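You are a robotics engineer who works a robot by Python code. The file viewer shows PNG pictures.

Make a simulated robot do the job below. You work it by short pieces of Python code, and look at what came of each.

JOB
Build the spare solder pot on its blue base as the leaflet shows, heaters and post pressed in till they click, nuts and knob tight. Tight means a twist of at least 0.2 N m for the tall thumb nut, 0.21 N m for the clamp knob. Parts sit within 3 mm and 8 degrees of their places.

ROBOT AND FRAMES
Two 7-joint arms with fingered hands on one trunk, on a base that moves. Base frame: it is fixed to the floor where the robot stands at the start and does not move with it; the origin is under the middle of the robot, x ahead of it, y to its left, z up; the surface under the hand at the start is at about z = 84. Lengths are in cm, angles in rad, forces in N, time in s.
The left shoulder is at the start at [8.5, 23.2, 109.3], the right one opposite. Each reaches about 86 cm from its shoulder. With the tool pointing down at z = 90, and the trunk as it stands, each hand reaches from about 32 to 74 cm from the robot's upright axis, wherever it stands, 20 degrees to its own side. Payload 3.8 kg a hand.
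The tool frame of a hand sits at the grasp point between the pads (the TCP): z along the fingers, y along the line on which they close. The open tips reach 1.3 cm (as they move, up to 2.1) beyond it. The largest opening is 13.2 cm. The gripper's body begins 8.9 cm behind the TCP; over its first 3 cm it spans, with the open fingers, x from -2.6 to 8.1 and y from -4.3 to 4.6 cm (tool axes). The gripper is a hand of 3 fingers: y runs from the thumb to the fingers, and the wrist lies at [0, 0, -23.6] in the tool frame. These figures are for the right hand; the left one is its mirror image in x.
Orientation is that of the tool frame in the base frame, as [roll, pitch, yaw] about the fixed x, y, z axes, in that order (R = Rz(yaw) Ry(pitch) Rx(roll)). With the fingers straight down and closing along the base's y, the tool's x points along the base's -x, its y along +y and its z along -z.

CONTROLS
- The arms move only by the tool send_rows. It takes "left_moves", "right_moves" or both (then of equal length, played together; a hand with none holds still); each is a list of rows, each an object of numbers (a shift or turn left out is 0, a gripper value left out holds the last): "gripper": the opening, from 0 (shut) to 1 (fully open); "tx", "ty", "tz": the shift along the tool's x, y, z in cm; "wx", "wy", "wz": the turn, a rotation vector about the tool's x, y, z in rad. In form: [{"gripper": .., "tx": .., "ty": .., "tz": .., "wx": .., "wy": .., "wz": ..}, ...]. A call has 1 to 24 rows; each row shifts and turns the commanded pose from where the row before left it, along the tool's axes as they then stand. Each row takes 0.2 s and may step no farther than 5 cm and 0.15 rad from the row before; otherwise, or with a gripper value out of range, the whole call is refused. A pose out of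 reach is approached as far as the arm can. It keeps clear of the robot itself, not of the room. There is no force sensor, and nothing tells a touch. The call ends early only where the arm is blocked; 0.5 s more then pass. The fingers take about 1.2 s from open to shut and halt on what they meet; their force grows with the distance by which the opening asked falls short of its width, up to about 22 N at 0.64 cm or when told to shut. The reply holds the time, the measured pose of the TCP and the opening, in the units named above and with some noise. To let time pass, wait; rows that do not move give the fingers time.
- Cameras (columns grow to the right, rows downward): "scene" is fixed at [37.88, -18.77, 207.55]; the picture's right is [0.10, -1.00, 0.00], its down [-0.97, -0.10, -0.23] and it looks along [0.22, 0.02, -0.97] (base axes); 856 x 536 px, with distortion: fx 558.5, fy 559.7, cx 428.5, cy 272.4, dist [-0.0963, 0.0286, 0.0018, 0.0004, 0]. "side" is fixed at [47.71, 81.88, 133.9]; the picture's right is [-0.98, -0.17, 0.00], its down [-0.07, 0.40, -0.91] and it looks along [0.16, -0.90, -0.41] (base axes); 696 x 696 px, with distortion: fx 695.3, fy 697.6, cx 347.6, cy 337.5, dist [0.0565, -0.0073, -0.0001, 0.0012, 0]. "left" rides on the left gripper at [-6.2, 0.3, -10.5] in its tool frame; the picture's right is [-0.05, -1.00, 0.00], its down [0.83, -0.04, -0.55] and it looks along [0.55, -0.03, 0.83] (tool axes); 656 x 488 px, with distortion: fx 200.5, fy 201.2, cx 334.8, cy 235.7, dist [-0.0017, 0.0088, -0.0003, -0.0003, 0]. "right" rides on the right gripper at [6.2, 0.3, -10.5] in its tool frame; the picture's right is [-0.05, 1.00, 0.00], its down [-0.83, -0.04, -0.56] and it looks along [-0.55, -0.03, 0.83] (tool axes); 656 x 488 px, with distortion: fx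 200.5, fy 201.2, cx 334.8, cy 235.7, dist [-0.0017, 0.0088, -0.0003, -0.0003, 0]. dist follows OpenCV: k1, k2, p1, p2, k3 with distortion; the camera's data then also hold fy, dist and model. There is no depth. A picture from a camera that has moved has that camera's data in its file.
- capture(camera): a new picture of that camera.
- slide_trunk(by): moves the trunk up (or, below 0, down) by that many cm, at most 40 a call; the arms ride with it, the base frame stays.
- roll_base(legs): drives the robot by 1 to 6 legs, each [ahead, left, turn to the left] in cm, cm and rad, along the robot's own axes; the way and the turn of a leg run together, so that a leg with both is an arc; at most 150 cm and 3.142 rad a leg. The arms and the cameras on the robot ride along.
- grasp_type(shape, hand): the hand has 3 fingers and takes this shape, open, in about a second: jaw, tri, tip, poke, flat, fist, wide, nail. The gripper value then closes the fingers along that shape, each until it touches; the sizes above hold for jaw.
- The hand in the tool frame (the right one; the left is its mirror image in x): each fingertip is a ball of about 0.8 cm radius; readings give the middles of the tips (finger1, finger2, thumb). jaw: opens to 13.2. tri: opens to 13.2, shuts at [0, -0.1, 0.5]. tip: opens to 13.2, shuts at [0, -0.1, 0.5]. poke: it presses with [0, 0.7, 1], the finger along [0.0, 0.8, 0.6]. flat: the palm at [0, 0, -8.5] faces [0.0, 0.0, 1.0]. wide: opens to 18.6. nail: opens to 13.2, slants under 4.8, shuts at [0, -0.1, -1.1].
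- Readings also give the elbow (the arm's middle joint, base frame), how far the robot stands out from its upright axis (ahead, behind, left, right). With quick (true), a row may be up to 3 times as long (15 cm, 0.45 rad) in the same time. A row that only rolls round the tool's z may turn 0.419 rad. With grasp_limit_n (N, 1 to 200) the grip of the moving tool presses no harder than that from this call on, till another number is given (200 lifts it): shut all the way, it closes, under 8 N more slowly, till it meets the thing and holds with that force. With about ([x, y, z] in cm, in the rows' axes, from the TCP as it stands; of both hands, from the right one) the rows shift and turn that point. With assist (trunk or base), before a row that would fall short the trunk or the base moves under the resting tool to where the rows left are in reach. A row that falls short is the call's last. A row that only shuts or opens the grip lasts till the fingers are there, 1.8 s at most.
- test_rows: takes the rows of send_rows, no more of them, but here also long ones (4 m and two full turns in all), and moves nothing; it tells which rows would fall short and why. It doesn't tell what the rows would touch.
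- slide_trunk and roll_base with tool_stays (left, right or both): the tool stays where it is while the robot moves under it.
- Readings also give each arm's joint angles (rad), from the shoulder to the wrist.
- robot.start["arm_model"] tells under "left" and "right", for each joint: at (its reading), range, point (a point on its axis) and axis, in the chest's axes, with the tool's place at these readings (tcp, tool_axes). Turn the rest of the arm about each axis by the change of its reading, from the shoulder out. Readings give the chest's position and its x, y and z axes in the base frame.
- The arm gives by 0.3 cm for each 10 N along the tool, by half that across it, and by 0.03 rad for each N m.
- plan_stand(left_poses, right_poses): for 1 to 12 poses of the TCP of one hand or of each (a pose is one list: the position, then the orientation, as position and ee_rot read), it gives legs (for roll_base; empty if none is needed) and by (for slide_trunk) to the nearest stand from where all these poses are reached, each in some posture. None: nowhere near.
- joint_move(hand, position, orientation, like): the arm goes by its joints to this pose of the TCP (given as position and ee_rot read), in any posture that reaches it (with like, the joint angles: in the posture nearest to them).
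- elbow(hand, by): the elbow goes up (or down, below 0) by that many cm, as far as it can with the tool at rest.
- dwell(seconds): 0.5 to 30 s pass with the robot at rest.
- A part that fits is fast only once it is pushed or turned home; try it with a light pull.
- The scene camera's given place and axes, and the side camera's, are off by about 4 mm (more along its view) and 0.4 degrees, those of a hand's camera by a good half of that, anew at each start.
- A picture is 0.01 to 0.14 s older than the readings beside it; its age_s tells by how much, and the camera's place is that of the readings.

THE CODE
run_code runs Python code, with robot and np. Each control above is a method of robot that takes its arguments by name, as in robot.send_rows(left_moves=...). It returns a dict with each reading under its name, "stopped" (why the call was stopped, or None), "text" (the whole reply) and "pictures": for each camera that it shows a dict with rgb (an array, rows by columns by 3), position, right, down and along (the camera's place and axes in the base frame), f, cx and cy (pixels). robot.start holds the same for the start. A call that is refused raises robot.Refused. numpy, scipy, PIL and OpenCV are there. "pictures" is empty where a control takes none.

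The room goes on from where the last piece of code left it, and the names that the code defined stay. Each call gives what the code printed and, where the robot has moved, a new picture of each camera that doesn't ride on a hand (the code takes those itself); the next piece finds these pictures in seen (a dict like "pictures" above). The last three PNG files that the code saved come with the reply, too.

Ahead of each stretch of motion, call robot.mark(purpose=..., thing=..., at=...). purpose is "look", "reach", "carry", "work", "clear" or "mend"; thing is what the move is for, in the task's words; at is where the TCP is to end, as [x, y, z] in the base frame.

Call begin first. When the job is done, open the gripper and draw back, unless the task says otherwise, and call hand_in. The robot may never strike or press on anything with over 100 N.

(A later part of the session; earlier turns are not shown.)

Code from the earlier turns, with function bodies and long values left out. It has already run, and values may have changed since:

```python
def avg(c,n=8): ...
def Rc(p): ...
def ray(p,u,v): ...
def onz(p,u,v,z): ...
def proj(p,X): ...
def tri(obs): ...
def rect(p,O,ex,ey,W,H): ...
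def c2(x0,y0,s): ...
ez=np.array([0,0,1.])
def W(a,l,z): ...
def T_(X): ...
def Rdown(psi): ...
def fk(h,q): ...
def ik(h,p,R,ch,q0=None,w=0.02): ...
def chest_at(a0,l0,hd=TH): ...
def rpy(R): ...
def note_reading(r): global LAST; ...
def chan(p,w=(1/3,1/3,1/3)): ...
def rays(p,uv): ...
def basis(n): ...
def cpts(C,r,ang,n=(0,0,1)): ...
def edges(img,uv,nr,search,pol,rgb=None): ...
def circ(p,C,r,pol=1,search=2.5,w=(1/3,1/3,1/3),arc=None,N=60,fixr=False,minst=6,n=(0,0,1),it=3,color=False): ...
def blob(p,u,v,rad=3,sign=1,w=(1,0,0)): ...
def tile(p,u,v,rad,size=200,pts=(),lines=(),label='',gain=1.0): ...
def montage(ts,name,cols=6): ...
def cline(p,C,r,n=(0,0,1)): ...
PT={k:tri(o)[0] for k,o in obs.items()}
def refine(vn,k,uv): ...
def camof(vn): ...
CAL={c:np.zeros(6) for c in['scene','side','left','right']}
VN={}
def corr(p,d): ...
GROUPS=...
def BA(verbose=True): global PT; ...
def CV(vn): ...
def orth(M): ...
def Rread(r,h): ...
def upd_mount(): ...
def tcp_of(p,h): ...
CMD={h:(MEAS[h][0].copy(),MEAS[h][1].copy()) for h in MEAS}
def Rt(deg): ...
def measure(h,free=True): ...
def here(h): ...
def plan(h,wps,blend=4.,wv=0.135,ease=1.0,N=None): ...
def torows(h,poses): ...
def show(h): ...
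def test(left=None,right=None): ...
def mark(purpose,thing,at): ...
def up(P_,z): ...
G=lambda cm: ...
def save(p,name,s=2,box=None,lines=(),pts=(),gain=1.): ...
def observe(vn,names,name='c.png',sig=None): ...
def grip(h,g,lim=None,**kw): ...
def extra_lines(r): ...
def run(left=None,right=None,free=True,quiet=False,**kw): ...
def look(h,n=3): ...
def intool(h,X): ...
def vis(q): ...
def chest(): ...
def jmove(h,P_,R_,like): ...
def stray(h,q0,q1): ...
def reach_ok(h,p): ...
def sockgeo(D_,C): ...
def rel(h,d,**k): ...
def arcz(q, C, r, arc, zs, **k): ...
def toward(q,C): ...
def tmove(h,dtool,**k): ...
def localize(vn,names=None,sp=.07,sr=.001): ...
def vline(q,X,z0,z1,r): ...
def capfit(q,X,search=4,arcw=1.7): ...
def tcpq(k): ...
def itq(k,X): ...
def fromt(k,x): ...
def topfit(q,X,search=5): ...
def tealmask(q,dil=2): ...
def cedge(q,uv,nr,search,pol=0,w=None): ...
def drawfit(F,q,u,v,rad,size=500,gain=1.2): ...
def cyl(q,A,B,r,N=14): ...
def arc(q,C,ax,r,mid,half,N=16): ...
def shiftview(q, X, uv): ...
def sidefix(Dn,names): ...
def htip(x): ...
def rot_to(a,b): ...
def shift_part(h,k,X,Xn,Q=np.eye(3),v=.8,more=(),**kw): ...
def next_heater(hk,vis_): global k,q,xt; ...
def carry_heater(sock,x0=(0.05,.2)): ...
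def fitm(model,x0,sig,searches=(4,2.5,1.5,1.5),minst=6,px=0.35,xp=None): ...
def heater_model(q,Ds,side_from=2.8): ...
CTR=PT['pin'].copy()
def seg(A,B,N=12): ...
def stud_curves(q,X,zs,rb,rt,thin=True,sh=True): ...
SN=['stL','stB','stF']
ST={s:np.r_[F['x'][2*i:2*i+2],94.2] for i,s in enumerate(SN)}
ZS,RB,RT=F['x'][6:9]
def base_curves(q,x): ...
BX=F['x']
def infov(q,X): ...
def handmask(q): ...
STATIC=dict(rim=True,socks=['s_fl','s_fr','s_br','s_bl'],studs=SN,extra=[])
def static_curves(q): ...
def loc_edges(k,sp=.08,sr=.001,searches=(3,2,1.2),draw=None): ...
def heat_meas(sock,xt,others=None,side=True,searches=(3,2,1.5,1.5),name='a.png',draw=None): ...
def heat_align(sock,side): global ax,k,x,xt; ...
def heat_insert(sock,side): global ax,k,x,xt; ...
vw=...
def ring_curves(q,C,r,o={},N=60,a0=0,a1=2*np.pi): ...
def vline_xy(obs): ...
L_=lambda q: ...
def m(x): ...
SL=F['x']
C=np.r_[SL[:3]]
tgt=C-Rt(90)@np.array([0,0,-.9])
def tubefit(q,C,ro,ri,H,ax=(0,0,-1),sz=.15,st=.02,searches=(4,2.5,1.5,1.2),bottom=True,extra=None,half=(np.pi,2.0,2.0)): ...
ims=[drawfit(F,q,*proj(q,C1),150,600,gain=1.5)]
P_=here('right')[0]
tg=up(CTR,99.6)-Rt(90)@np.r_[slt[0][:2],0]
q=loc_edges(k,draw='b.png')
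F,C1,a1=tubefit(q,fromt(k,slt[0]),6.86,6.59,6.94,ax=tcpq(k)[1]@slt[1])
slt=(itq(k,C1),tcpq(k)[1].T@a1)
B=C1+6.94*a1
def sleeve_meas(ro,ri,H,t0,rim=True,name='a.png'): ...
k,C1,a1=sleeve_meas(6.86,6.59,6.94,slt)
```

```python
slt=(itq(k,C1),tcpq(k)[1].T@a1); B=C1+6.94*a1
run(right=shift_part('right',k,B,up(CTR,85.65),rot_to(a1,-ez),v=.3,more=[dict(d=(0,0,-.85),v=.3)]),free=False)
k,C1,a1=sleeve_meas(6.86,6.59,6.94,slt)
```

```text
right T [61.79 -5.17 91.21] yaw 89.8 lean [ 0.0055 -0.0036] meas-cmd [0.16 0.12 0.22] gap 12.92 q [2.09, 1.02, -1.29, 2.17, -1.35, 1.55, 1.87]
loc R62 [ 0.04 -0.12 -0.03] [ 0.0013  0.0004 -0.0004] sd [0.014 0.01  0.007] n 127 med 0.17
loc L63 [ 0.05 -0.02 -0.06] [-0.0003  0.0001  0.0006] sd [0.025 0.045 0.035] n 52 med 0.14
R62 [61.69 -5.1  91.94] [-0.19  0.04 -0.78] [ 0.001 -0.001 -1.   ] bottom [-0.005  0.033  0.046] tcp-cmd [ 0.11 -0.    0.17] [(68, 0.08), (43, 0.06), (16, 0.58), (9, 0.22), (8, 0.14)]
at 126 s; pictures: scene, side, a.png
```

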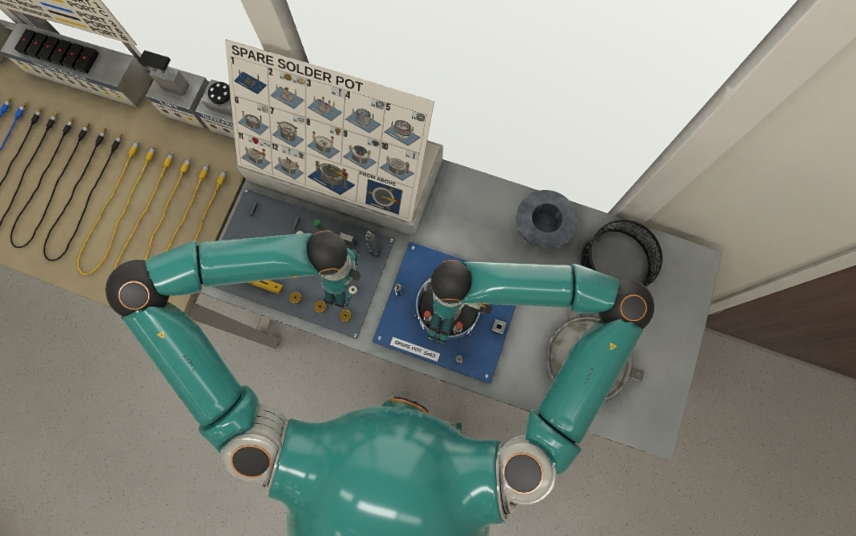

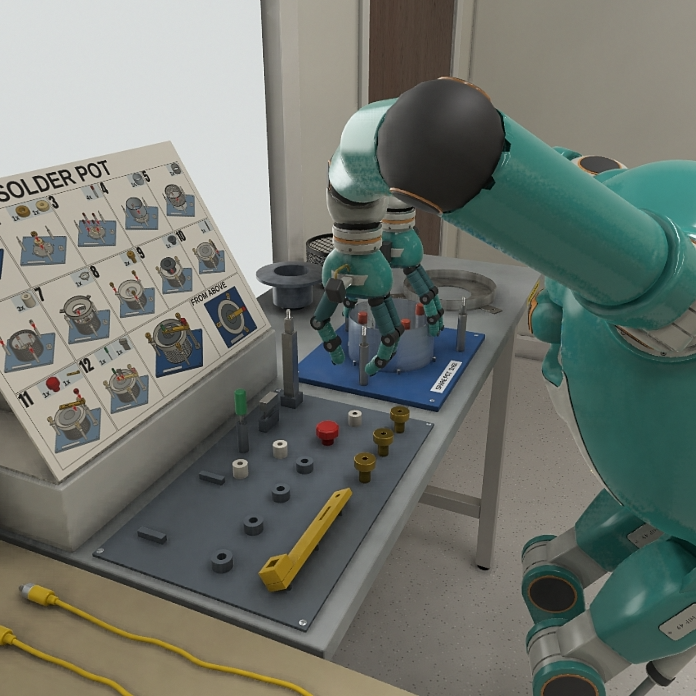

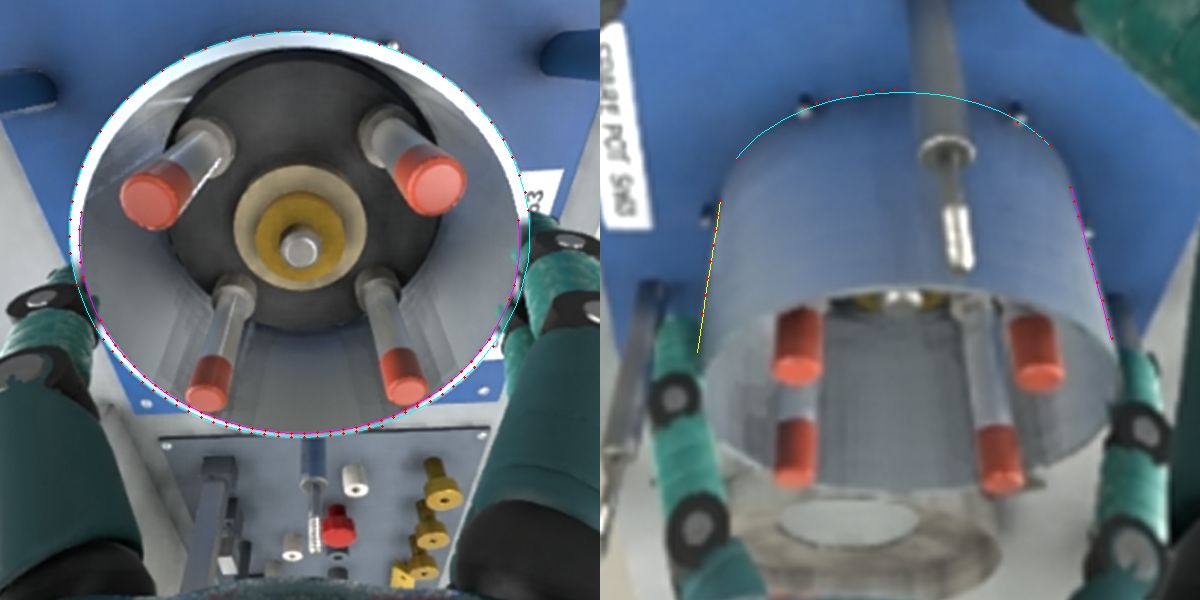

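```python
mark('clear','steel sleeve',here('right')[0]+[0,0,7])
grip('right',15.4/18.6)
tg=up(PT['cage'],94.5); mark('reach','mesh cage, step 5',tg)
run(right=plan('right',[dict(d=(0,0,7),v=2.5,b=3),dict(p=up(tg,98.5),R=Rt(90),v=4.3,g=18.2/18.6,b=2.5),dict(p=tg,v=2)]))
print(LAST['right_fingertips'])
k,q=look('right',4)
def m(x):
    C=np.r_[x[:2],0]; zt,ro,ri,rbi=x[2:6]
    c=[(q,cpts(up(C,zt-.05),ro,np.linspace(0,2*np.pi,80)),dict(search=4)),(q,arc(q,up(C,84),ez,rbi,np.pi,2.2,50),dict(minst=5)),(q,arc(q,up(C,zt),ez,ri,0,.5,14),dict(search=3))]
    for v in('Rn','R2'):
        q2=vw[v]; c+=[(q2,arc(q2,up(C,zt-.05),ez,ro,np.pi,1.3,30),dict(search=3)),(q2,arc(q2,up(C,84),ez,ro,0,.6,16),dict(search=3))]
    c+=[(vw['S0'],arc(vw['S0'],up(C,zt-.05),ez,ro,np.pi,1.4,30)),(vw['S0'],arc(vw['S0'],up(C,84),ez,ro,0,1.4,30)),(vw['S0'],arc(vw['S0'],up(C,84),ez,rbi,np.pi,1.3,30))]
    return c
F=fitm(m,np.r_[PT['cage'][:2],91.3,8.0,7.6,7.6],[.4,.4,.3,.2,.2,.2],searches=(4,3,2,1.5,1.2))
CG=F['x']; print(np.round(T_(np.r_[CG[:3]]),2),CG[3:],np.round(F['sd'],3),F['rms'])
montage([drawfit(F,q,*proj(q,np.r_[CG[:3]]),130,650,gain=1.7),drawfit(F,vw['R2'],*proj(vw['R2'],np.r_[CG[:2],88]),95,650,gain=1.5)],'a.png')
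```

```text
right gap 15.61 tips [[1.21, 8.48, -0.24], [-1.22, 8.56, -0.18], [-0.09, -8.6, -0.29]]
right T [ 85.05 -38.19  94.33] yaw 90.0 lean [-0.0013  0.0009] meas-cmd [ 0.03  0.08 -0.01] gap 18.12 q [1.86, 1.59, -1.25, 1.42, -1.38, 1.66, 0.53]
[[1.18, 9.86, -1.05], [-1.18, 10.01, -1.18], [0.09, -9.99, -1.39]]
[ 84.79 -37.99  92.01] [7.85054587 7.83486958 7.75698414] [0.004 0.006 0.012 0.007 0.008 0.009] [(75, 0.15), (46, 0.23), (14, 0.09), (27, 0.23), (16, 0.12), (11, 0.99), (6, 1.14), (30, 0.67), (30, 0.14), (30, 0.3)]
at 131 s; pictures: scene, side, a.png
```

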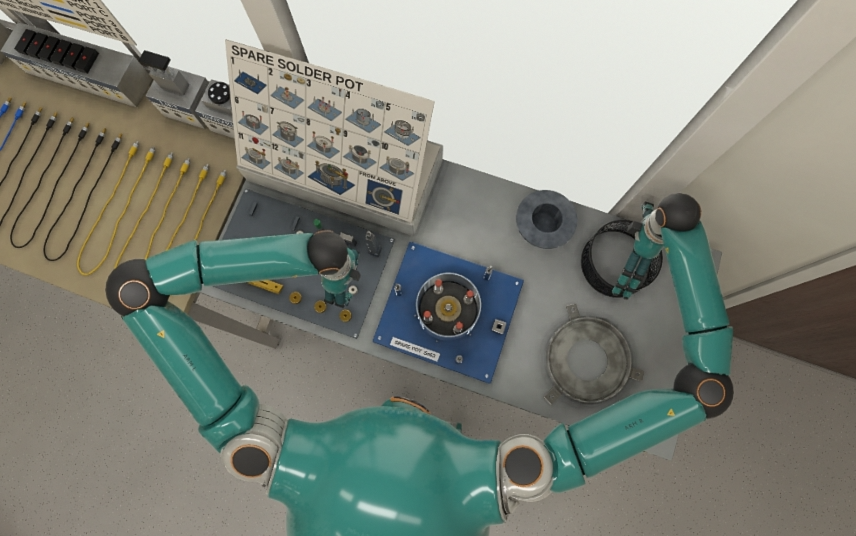

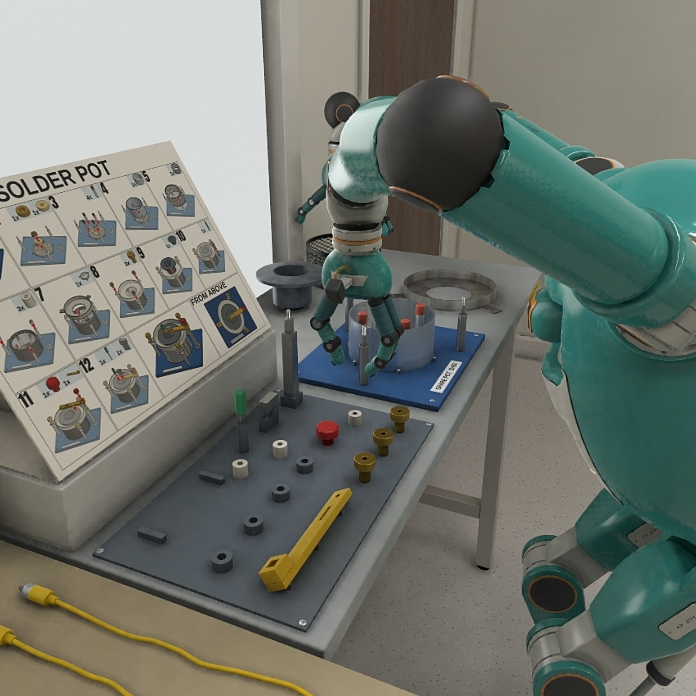

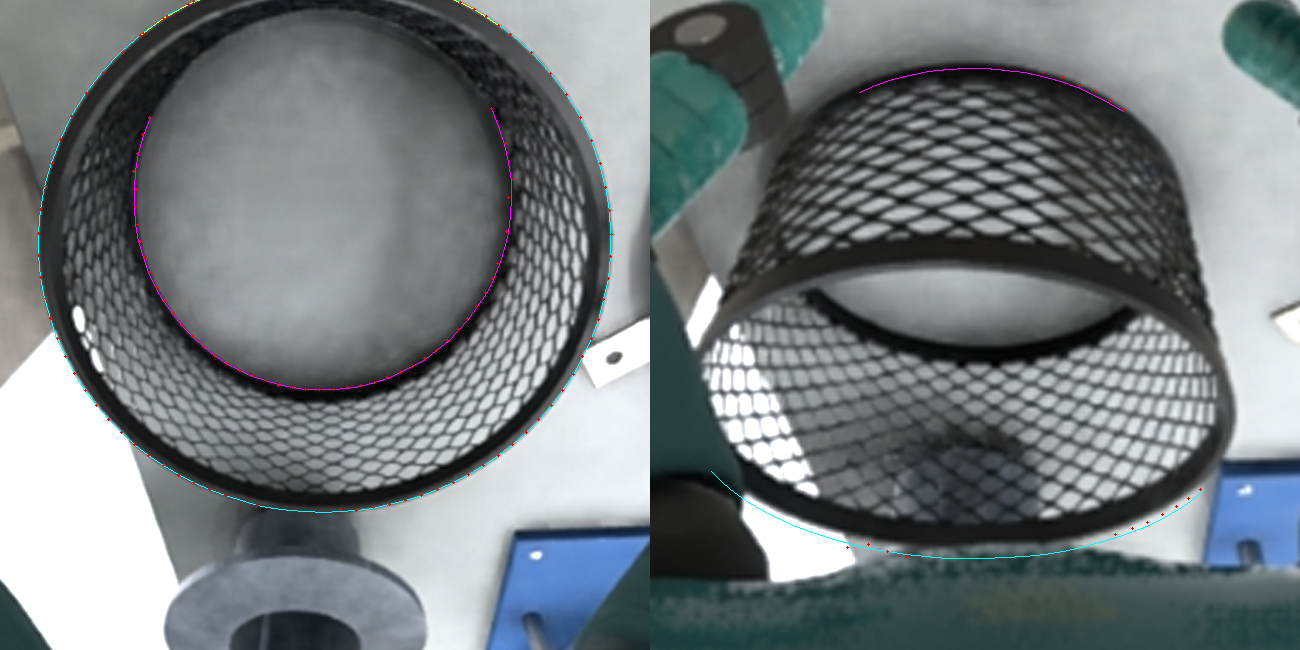

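```python
q=loc_edges(k)
def m(x):
    C=np.r_[x[:2],0]; zt,ro,rbi=x[2:5]
    c=[(q,cpts(up(C,zt-.05),ro,np.linspace(0,2*np.pi,80)),dict(search=4,wt=.5)),(q,arc(q,up(C,84),ez,rbi,np.pi,2.2,50),dict(minst=5,wt=.5))]
    for v in('Rn','R2','R1'):
        q2=vw[v]; c+=[(q2,arc(q2,up(C,zt-.05),ez,ro,np.pi,1.5,30),dict(search=4,nomask=True)),(q2,arc(q2,up(C,84.05),ez,ro,0,.6,16),dict(search=3,nomask=True)),(q2,arc(q2,up(C,84),ez,rbi,np.pi,.6,16),dict(search=3))]
    c+=[(vw['S0'],arc(vw['S0'],up(C,zt-.05),ez,ro,np.pi,1.4,30)),(vw['S0'],arc(vw['S0'],up(C,84),ez,ro,0,1.4,30)),(vw['S0'],arc(vw['S0'],up(C,84),ez,rbi,np.pi,1.3,30))]
    c+=[(vw['D'],arc(vw['D'],up(C,zt-.05),ez,ro,np.pi,1.4,30)),(vw['D'],arc(vw['D'],up(C,84.05),ez,ro,0,.5,12))]
    return c
F=fitm(m,np.r_[W(84.8,-38.2,0)[:2],91.4,8.15,7.75],[.4,.4,.3,.2,.2],searches=(3,2,1.5,1.2))
CG=F['x']; print(np.round(T_(np.r_[CG[:3]]),2),CG[3:],np.round(F['sd'],3),F['rms'])
montage([drawfit(F,q,*proj(q,np.r_[CG[:3]]),150,500,gain=1.7),drawfit(F,vw['R2'],*proj(vw['R2'],np.r_[CG[:2],88]),95,500,gain=1.5),drawfit(F,vw['D'],*proj(vw['D'],np.r_[CG[:2],88]),45,500,gain=1.3)],'a.png')
```

```text
loc R64 [0.14 0.1  0.1 ] [-0.0003  0.0002 -0.0007] sd [0.046 0.042 0.054] n 46 med 0.37
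[ 84.94 -38.05  91.69] [8.02424228 7.65961343] [0.008 0.008 0.01  0.007 0.011] [(46, 0.88), (32, 0.78), (24, 0.43), (16, 0.18), (16, 0.23), (25, 0.3), (16, 0.3), (16, 0.28), (25, 0.13), (16, 0.04), (16, 0.08), (30, 0.06), (30, 0.13), (30, 0.16), (30, 0.09), (11, 0.57)]
at 131 s; pictures: a.png
```

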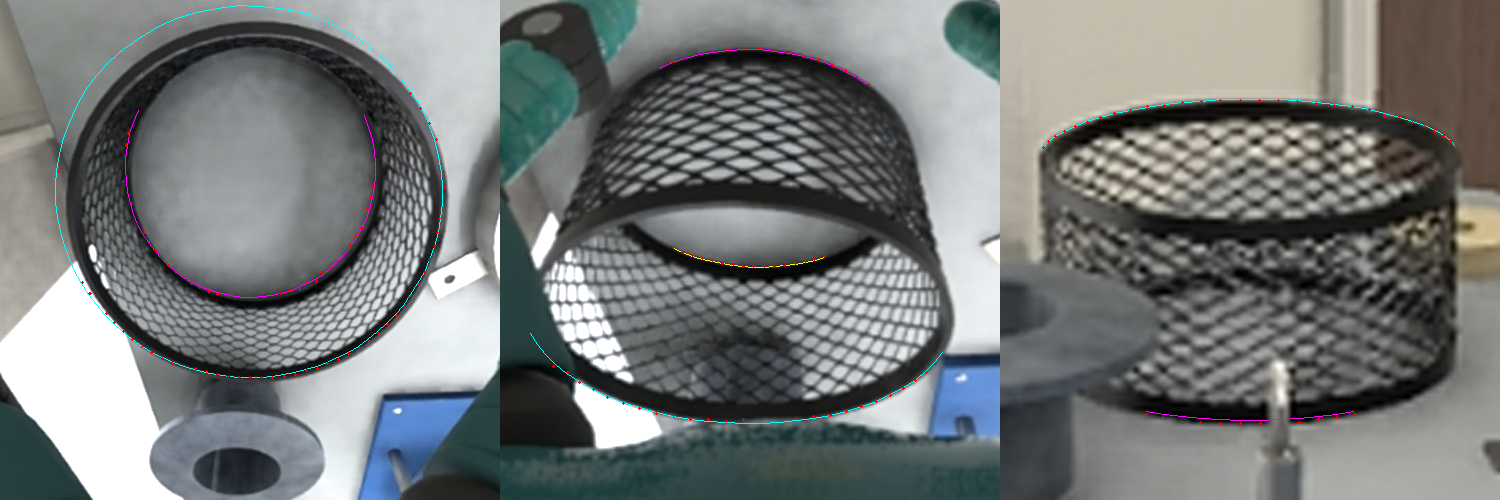

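```python
VN[k]=np.zeros(6); q=CV(k)
def cagefit(q,C,ax=(0,0,-1),sz=.3,st=.003,searches=(9,6,3,2,1.5),extra=None,bottom=True):
    def m(x):
        a=np.r_[x[3:5],-1]; a/=np.linalg.norm(a); Tp=x[:3]
        c=[(q,arc(q,Tp+.05*a,a,8.02,np.pi,np.pi,90),dict(minst=4))]
        if bottom: c.append((q,arc(q,Tp+7.66*a,a,7.66,np.pi,2.2,50),dict(minst=5,search=4)))
        return c+(extra(Tp,a) if extra else [])
    ax=np.array(ax,float); F=fitm(m,np.r_[C,ax[:2]/-ax[2]],[.5,.5,sz,st,st],searches=searches)
    a=np.r_[F['x'][3:5],-1]; return F,F['x'][:3],a/np.linalg.norm(a)
F,C1,a1=cagefit(q,W(84.75,-37.9,91.66)); print(T_(C1),itq(k,C1),T_(a1),F['rms'])
Sn=corr(avg('scene',4),CAL['scene'])
montage([drawfit(F,q,*proj(q,C1),150,600,gain=1.7),tile(Sn,*proj(Sn,np.r_[CG[:3]]),55,600,lines=[cline(Sn,np.r_[CG[:3]],8.02),cline(Sn,np.r_[CG[:2],84],8.02)],gain=1.5)],'a.png')
```

```text
[ 84.77945843 -37.83383832  91.72509022] [-0.35293809  0.27075823  2.60102168] [ 0.00314639 -0.00613385 -0.99997624] [(83, 0.09), (43, 0.11)]
at 131 s; pictures: a.png
```

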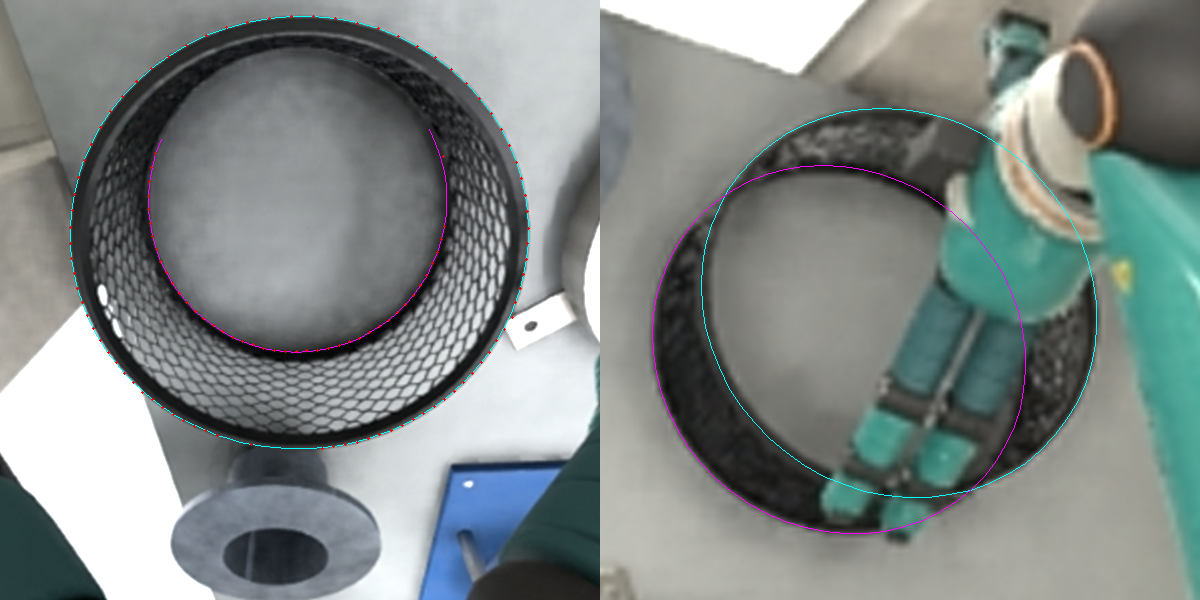

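```python
tgt=C1-Rt(90)@np.array([0,0,-1.55]); mark('reach','mesh cage',tgt)
run(right=plan('right',[dict(d=tgt-tcpq(k)[0],R=Rt(90),v=1.5)],ease=.5),free=False)
k,q=look('right'); F,C1,a1=cagefit(q,fromt(k,[0,0,-1.55])); print(k,T_(C1),itq(k,C1),F['rms'])
ims=[drawfit(F,q,*proj(q,C1),190,600,gain=1.5)]
if np.linalg.norm(itq(k,C1)[:2])<.4:
    grip('right',0,lim=16); note_reading(robot.send_rows(right_moves=[{},{}])); measure('right',False); show('right'); print(LAST['right_fingertips'])
    t_=itq(k,C1); k,q=look('right'); F,C1,a1=cagefit(q,fromt(k,t_+[0,0,.2]),st=.02); print(k,T_(C1),itq(k,C1),T_(a1),F['rms'])
    ims.append(drawfit(F,q,*proj(q,C1),190,600,gain=1.5))
montage(ims,'a.png')
```

```text
right T [ 84.78 -37.86  90.3 ] yaw 90.0 lean [-0.0024  0.0028] meas-cmd [0.02 0.05 0.11] gap 18.12 q [1.78, 1.59, -1.26, 1.47, -1.38, 1.56, 0.56]
R65 [ 84.81371966 -37.82013733  91.8503202 ] [-0.04742557 -0.03364933 -1.55335871] [(84, 0.14), (48, 0.36)]
right gap 16.5 tips [[1.22, 8.73, -0.46], [-1.24, 8.69, -0.41], [0.03, -8.84, -0.45]]
right T [ 84.98 -37.85  90.29] yaw 90.1 lean [-0.0001  0.001 ] meas-cmd [0.23 0.06 0.1 ] gap 16.45 q [1.78, 1.59, -1.26, 1.47, -1.38, 1.56, 0.55]
[[1.22, 8.73, -0.46], [-1.24, 8.69, -0.41], [-0.01, -8.76, -0.49]]
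R66 [ 84.9908489  -37.84542437  91.74834802] [-0.00253098 -0.00928842 -1.46244842] [ 0.00141395 -0.0074928  -0.99997093] [(72, 0.14), (48, 0.28)]
at 134 s; pictures: scene, side, a.png
```

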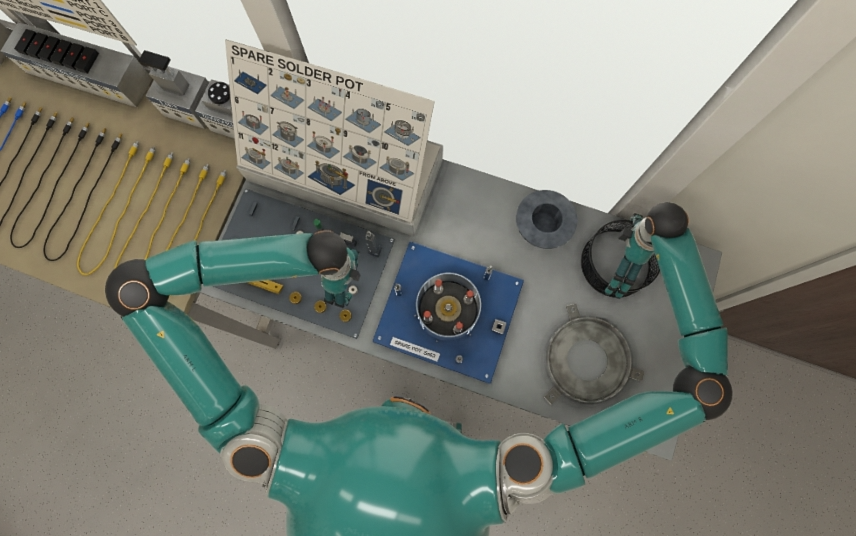

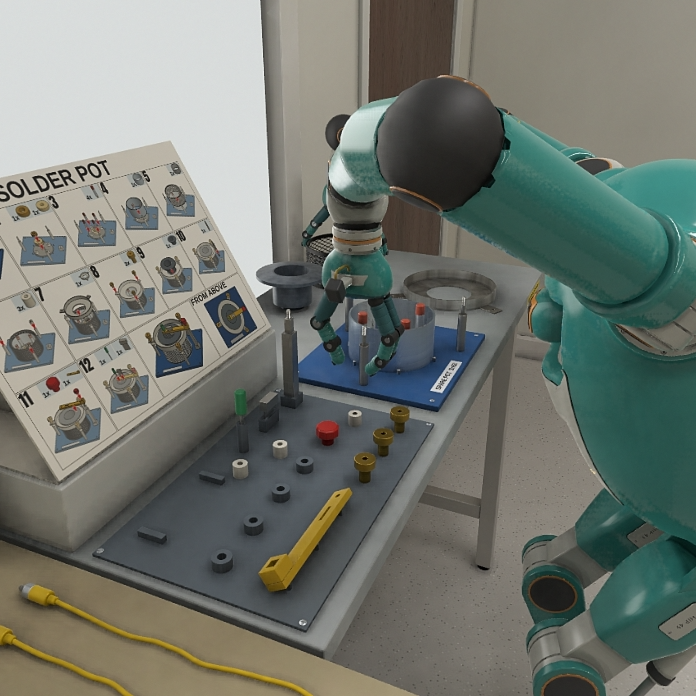

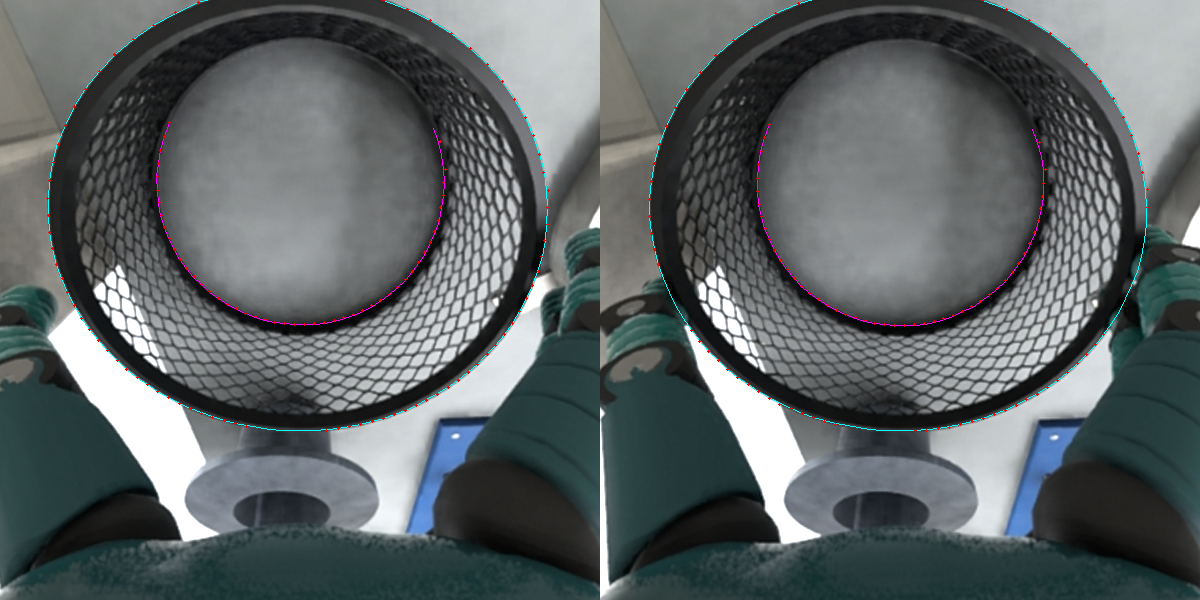

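```python
cgt=(itq(k,C1),tcpq(k)[1].T@np.array([0,0,-1.])); P_=here('right')[0]
tg=up(CTR,99.6)-Rt(90)@np.r_[cgt[0][:2],0]
mark('carry','mesh cage round the sleeve',tg)
run(right=plan('right',[dict(d=(0,0,1.2),v=1,b=0),dict(p=up(P_,102.7),v=3,b=3),dict(p=up(tg,102.7),R=Rt(90),v=3.8,b=2),dict(p=tg,v=1.8)]))
print(LAST['right_fingertips'])
def cage_meas(t0,bottom=True,searches=(4,2.5,1.5,1.2),name='a.png'):
    k,q=look('right',4); STATIC['socks']=['s_fr','s_br']; STATIC['rim']=False; q=loc_edges(k)
    kl,ql=look('left',4); STATIC['socks']=[]; ql=loc_edges(kl)
    F,C1,a1=cagefit(q,fromt(k,t0[0]),ax=tcpq(k)[1]@t0[1],bottom=bottom,sz=.15,st=.01,extra=lambda Tp,a:[(ql,arc(ql,Tp+7.63*a,a,8.02,0,1.0,30),dict(search=2.5))],searches=searches)
    print(k,np.round(T_(C1),2),np.round(itq(k,C1),2),np.round(T_(a1),3),'bottom',np.round(T_(C1+7.66*a1-up(CTR,85)),3),'tcp-cmd',np.round(T_(tcpq(k)[0]-CMD['right'][0]),2),F['rms'])
    montage([drawfit(F,q,*proj(q,C1),190,600,gain=1.3),drawfit(F,ql,*proj(ql,C1+7.66*a1/2),90,600,gain=1.3)],name)
    return k,C1,a1
k,C1,a1=cage_meas(cgt)
```

```text
right T [61.75 -5.06 99.81] yaw 90.0 lean [-0.0002  0.0032] meas-cmd [0.08 0.16 0.2 ] gap 16.34 q [2.24, 1.05, -1.2, 2.07, -1.15, 1.66, 1.81]
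[[1.22, 8.73, -0.46], [-1.2, 8.63, -0.37], [-0.01, -8.76, -0.49]]
loc R67 [0.05 0.02 0.03] [0.0008 0.     0.0004] sd [0.027 0.023 0.025] n 78 med 0.68
loc L68 [ 0.03 -0.02 -0.05] [-0.0002  0.0005  0.0004] sd [0.024 0.04  0.031] n 73 med 0.2
R67 [ 61.74  -5.04 101.17] [-0.01 -0.04 -1.38] [ 0.002 -0.01  -1.   ] bottom [0.047 0.032 8.508] tcp-cmd [0.03 0.18 0.18] [(74, 0.12), (50, 0.22), (28, 0.13)]
at 138 s; pictures: scene, side, a.png
```

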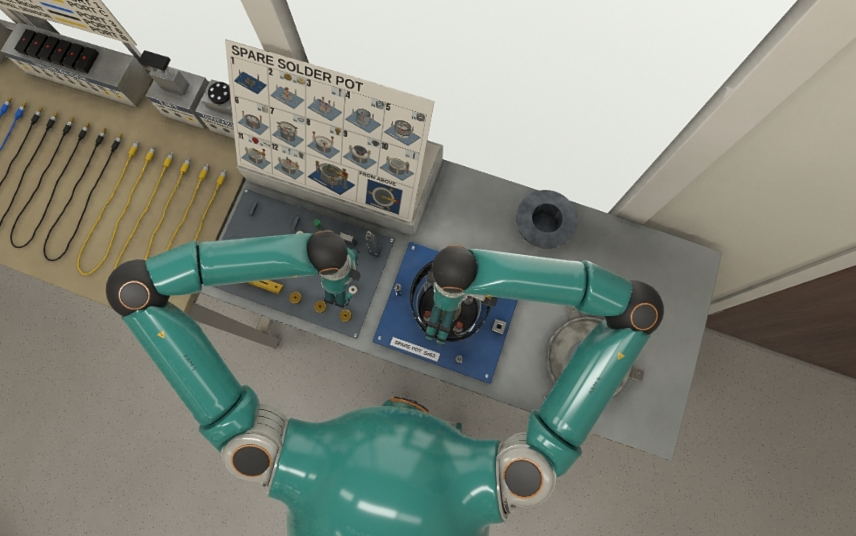

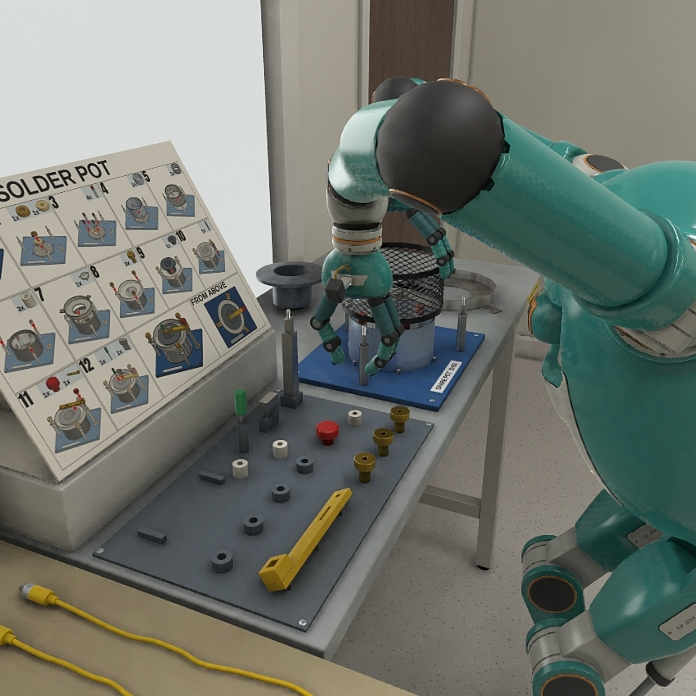

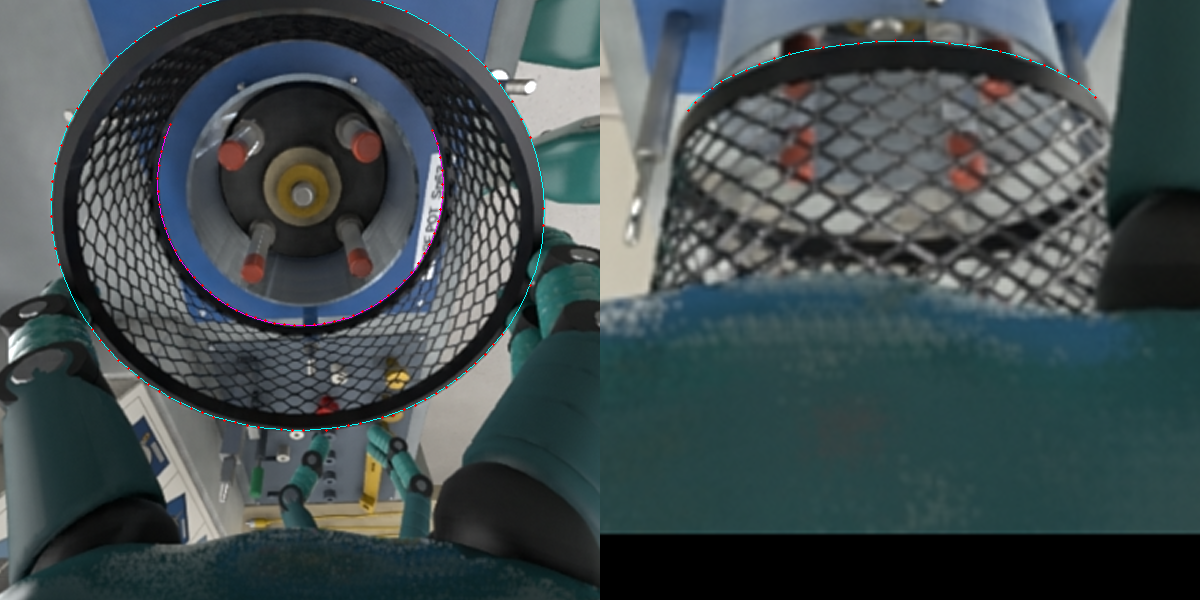

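```python
SLC=W(61.69,-5.105,91.94)
def static_curves(q):
    c=[]
    if STATIC.get('base',True): c+=base_curves(q,BX)[:5 if STATIC['rim'] else 4]
    c+=[(q,cpts(PT[s],1.06,np.linspace(0,2*np.pi,36)),dict(w=(1,0,0),minst=15)) for s in STATIC['socks']]
    for s in STATIC['studs']: c+=[(q,l,dict(search=2.5)) for l in cyl(q,up(ST[s],86),up(ST[s],ZS-.3),RB,10)]
    for fn in STATIC['extra']: c+=fn(q)
    return c
def sleeve_ref(q): return [(q,arc(q,SLC,ez,6.86,np.pi,np.pi,90),dict(search=2.5)),(q,arc(q,SLC,ez,6.59,np.pi,2,50),dict(search=1.5))]
def setstatic(base=True,rim=False,socks=(),studs=SN,extra=()): STATIC.update(base=base,rim=rim,socks=list(socks),studs=list(studs),extra=list(extra))
def cage_meas(t0,searches=(4,2.5,1.5,1.2),name='a.png'):
    k,q=look('right',4); setstatic(False,False,['s_fr','s_br'],[],[sleeve_ref]); q=loc_edges(k,searches=(2.5,1.5,1.2))
    kl,ql=look('left',4); setstatic(studs=['stL']); ql=loc_edges(kl)
    F,C1,a1=cagefit(q,fromt(k,t0[0]),ax=tcpq(k)[1]@t0[1],bottom=False,sz=.15,st=.005,extra=lambda Tp,a:[(ql,arc(ql,Tp+7.63*a,a,8.02,0,1.1,30),dict(search=2.5))],searches=searches)
    print(k,np.round(T_(C1),2),np.round(itq(k,C1),2),np.round(T_(a1),3),'bottom',np.round(T_(C1+7.66*a1-up(CTR,85)),3),'tcp-cmd',np.round(T_(tcpq(k)[0]-CMD['right'][0]),2),F['rms'])
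    F['cur'].append((q,cpts(SLC,6.86,np.linspace(0,6.28,60)))); F['dat'].append((np.zeros((0,2)),0,np.zeros(0,bool)))
    montage([drawfit(F,q,*proj(q,C1),190,600,gain=1.3),drawfit(F,ql,*proj(ql,C1+7.66*a1/2),90,600,gain=1.3)],name)
    return k,C1,a1
cgt=(itq(k,C1),tcpq(k)[1].T@a1); B=C1+7.66*a1
mark('carry','mesh cage round the sleeve',up(CTR,91.3))
run(right=shift_part('right',k,B,up(CTR,92.9),rot_to(a1,-ez),v=.8,more=[dict(d=(0,0,-6.8),v=1.6)]),free=False)
k,C1,a1=cage_meas(cgt)
```

```text
right T [61.71 -5.35 92.26] yaw 89.9 lean [-0.0038  0.0103] meas-cmd [ 0.07 -0.03  0.06] gap 16.47 q [2.1, 1.04, -1.27, 2.16, -1.32, 1.55, 1.85]
loc R69 [-0.04 -0.03  0.06] [ 0.0005 -0.0002  0.    ] sd [0.014 0.013 0.005] n 165 med 0.16
loc L70 [ 0.05  0.02 -0.03] [-0.0002  0.0002  0.    ] sd [0.025 0.052 0.039] n 42 med 0.18
R69 [61.81 -5.37 93.58] [ 0.   -0.05 -1.38] [ 0.003  0.001 -1.   ] bottom [ 0.124 -0.21   0.917] tcp-cmd [ 0.11 -0.03 -0.01] [(78, 0.1), (26, 0.45)]
at 140 s; pictures: scene, side, a.png
```

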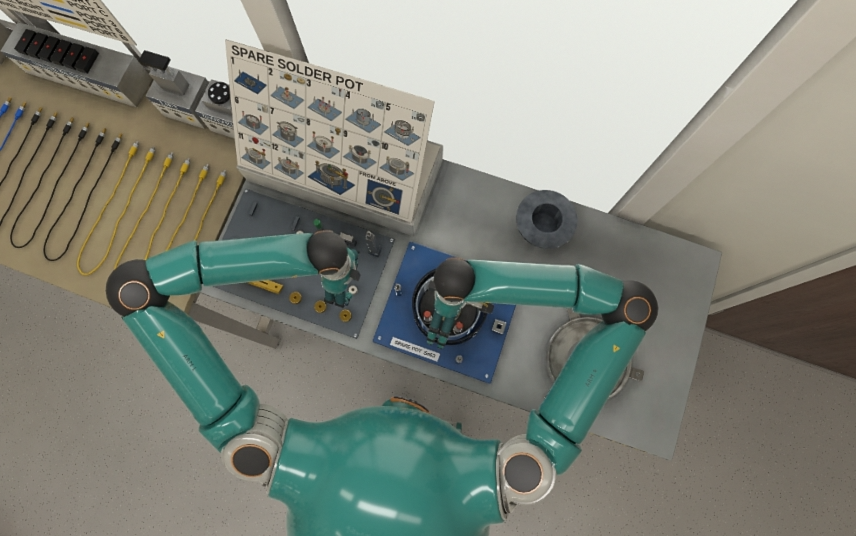

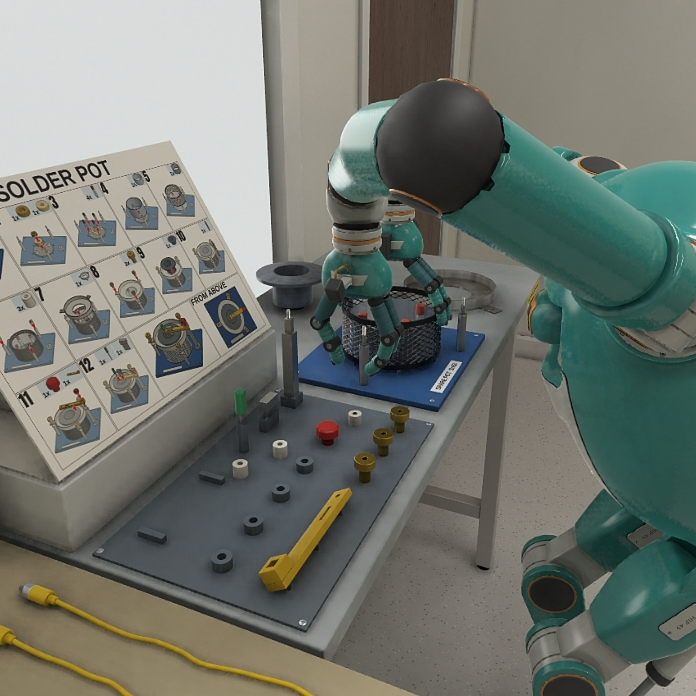

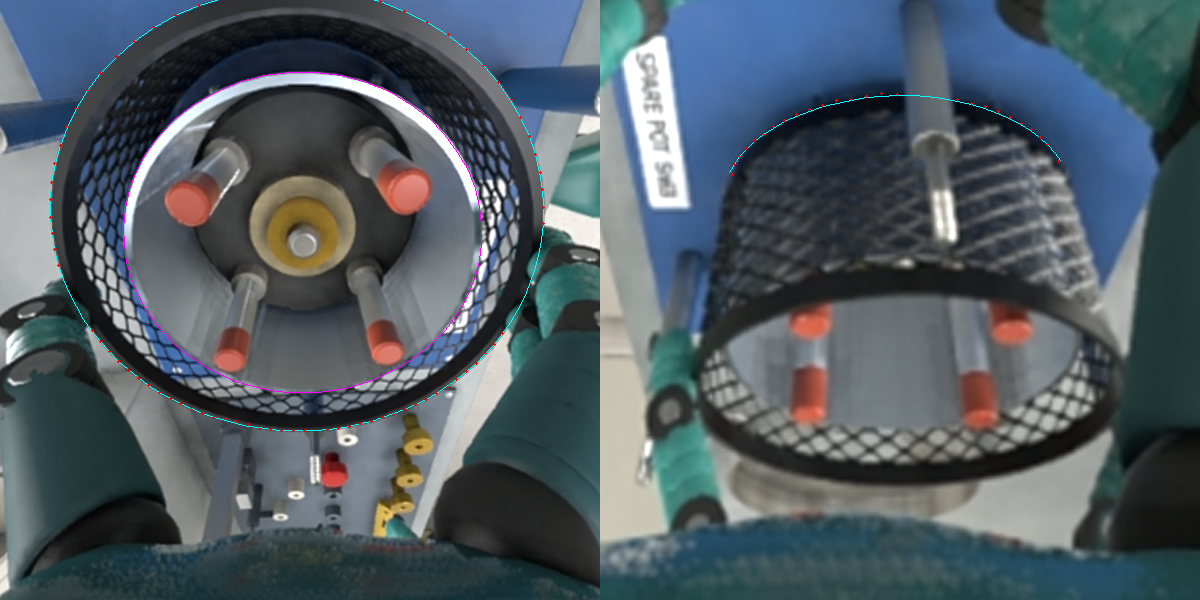

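```python
cgt=(itq(k,C1),tcpq(k)[1].T@a1); B=C1+7.66*a1
run(right=shift_part('right',k,B,up(CTR,85.8),rot_to(a1,-ez),v=.3,more=[dict(d=(0,0,-.97),v=.3)]),free=False)
k,C1,a1=cage_meas(cgt)
```

```text
right T [61.78 -4.99 91.32] yaw 89.9 lean [-0.0035  0.0099] meas-cmd [0.24 0.11 0.2 ] gap 16.51 q [2.09, 1.03, -1.28, 2.17, -1.35, 1.54, 1.86]
loc R71 [ 0.11 -0.07 -0.08] [-0.      0.0009  0.0003] sd [0.013 0.012 0.004] n 174 med 0.16
loc L72 [ 0.06  0.01 -0.04] [-0.0004  0.0001  0.0001] sd [0.024 0.04  0.035] n 44 med 0.16
R71 [61.71 -5.11 92.75] [ 0.01 -0.05 -1.41] [ 0.003 -0.002 -1.   ] bottom [0.026 0.022 0.094] tcp-cmd [0.12 0.01 0.23] [(77, 0.08), (26, 0.31)]
at 141 s; pictures: scene, side, a.png
```

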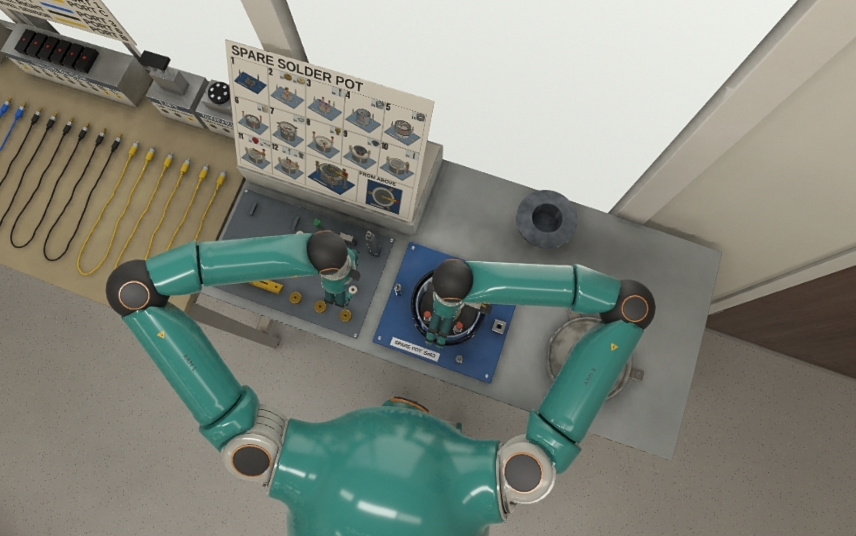

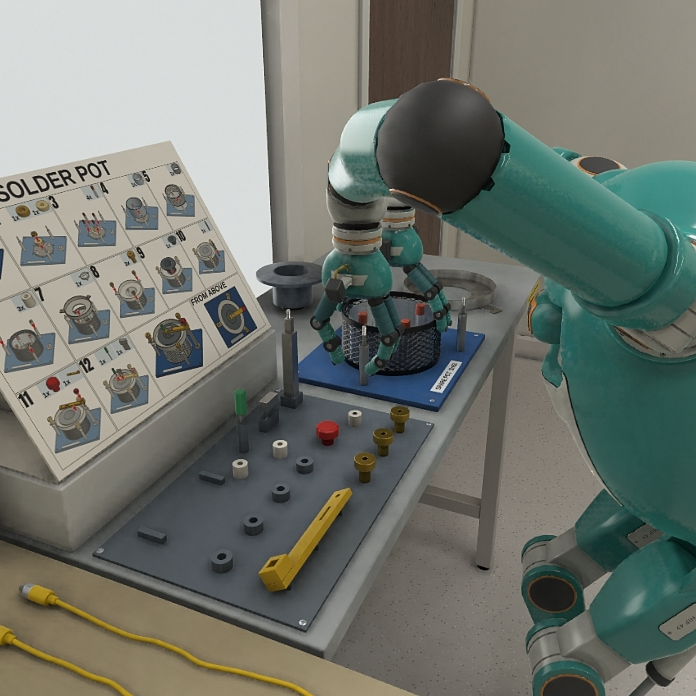

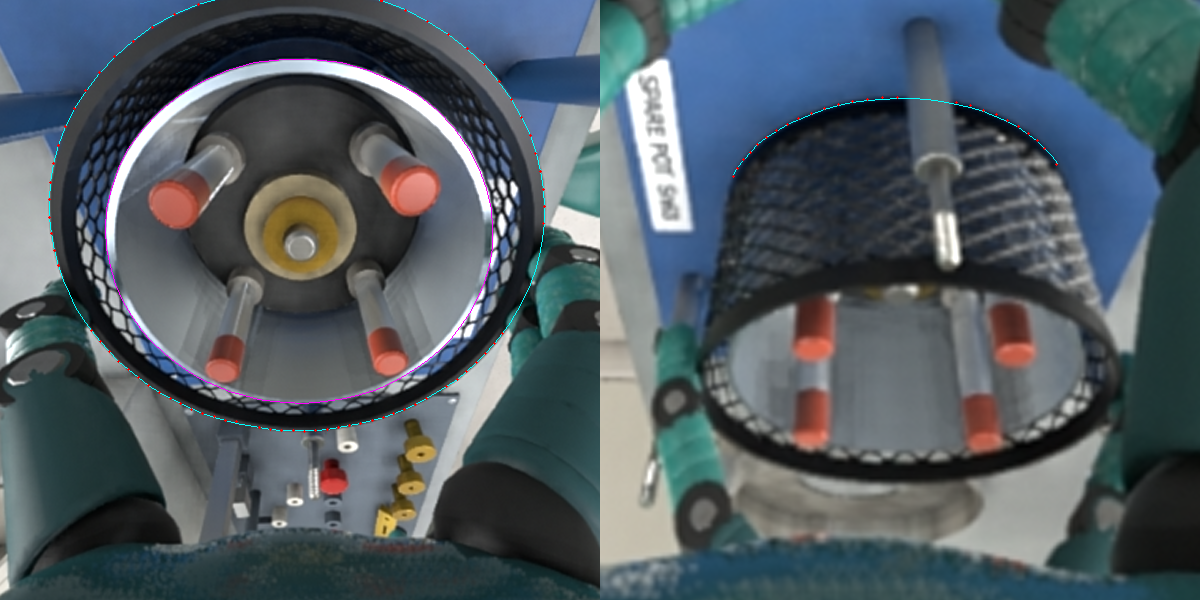

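```python
TC=np.mean([PT[s] for s in GROUPS[7]],0); print(T_(TC))
def m(x):
    C=np.r_[x[:2],0]; zt,ro,rh,zf=x[2:6]; c=[]
    for v in('Rn','R1','R0','L1','D'):
        q2=vw[v]; c+=[(q2,arc(q2,up(C,zt),ez,ro,np.pi,1.5,40),dict(search=3)),(q2,cpts(up(C,zf),rh,np.linspace(0,6.28,40)),dict(search=3))]
        if v in('R1','D','L1'): c+=[(q2,arc(q2,up(C,84.05),ez,ro,0,.7,16),dict(search=2))]
    c+=[(Sv,cpts(up(C,zt),ro,np.linspace(0,6.28,70))),(Sv,cpts(up(C,zf),rh,np.linspace(0,6.28,40)))]
    return c
Sv=corr(avg('scene',5),CAL['scene'])
F=fitm(m,np.r_[TC[:2],86,9.25,4.35,84.15],[.4,.4,.3,.2,.2,.1],searches=(3,2,1.5,1.2))
TY=F['x']; print(np.round(T_(np.r_[TY[:3]]),2),TY[3:],np.round(F['sd'],3),F['rms'])
montage([drawfit(F,vw['Rn'],*proj(vw['Rn'],np.r_[TY[:3]]),120,700,gain=1.2),drawfit(F,vw['D'],*proj(vw['D'],np.r_[TY[:3]]),65,700,gain=1.3)],'a.png')
Dl=avg('side',8)
montage([tile(Dl,u,v,r_,600,gain=1.25) for u,v,r_ in((86,316,32),(134,294,28))],'b.png',2)
```

```text
[ 61.46982156 -37.83395126  84.10882671]
[ 61.52 -37.84  86.05] [ 9.28271684  4.48633275 84.27086704] [0.006 0.005 0.016 0.009 0.005 0.016] [(30, 0.12), (40, 0.11), (28, 0.12), (35, 0.22), (16, 0.32), (20, 0.72), (36, 0.25), (30, 0.79), (35, 0.26), (13, 0.12), (40, 0.16), (27, 0.35), (15, 0.72), (34, 0.13), (4, 0.05)]
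at 141 s; pictures: a.png, b.png
```

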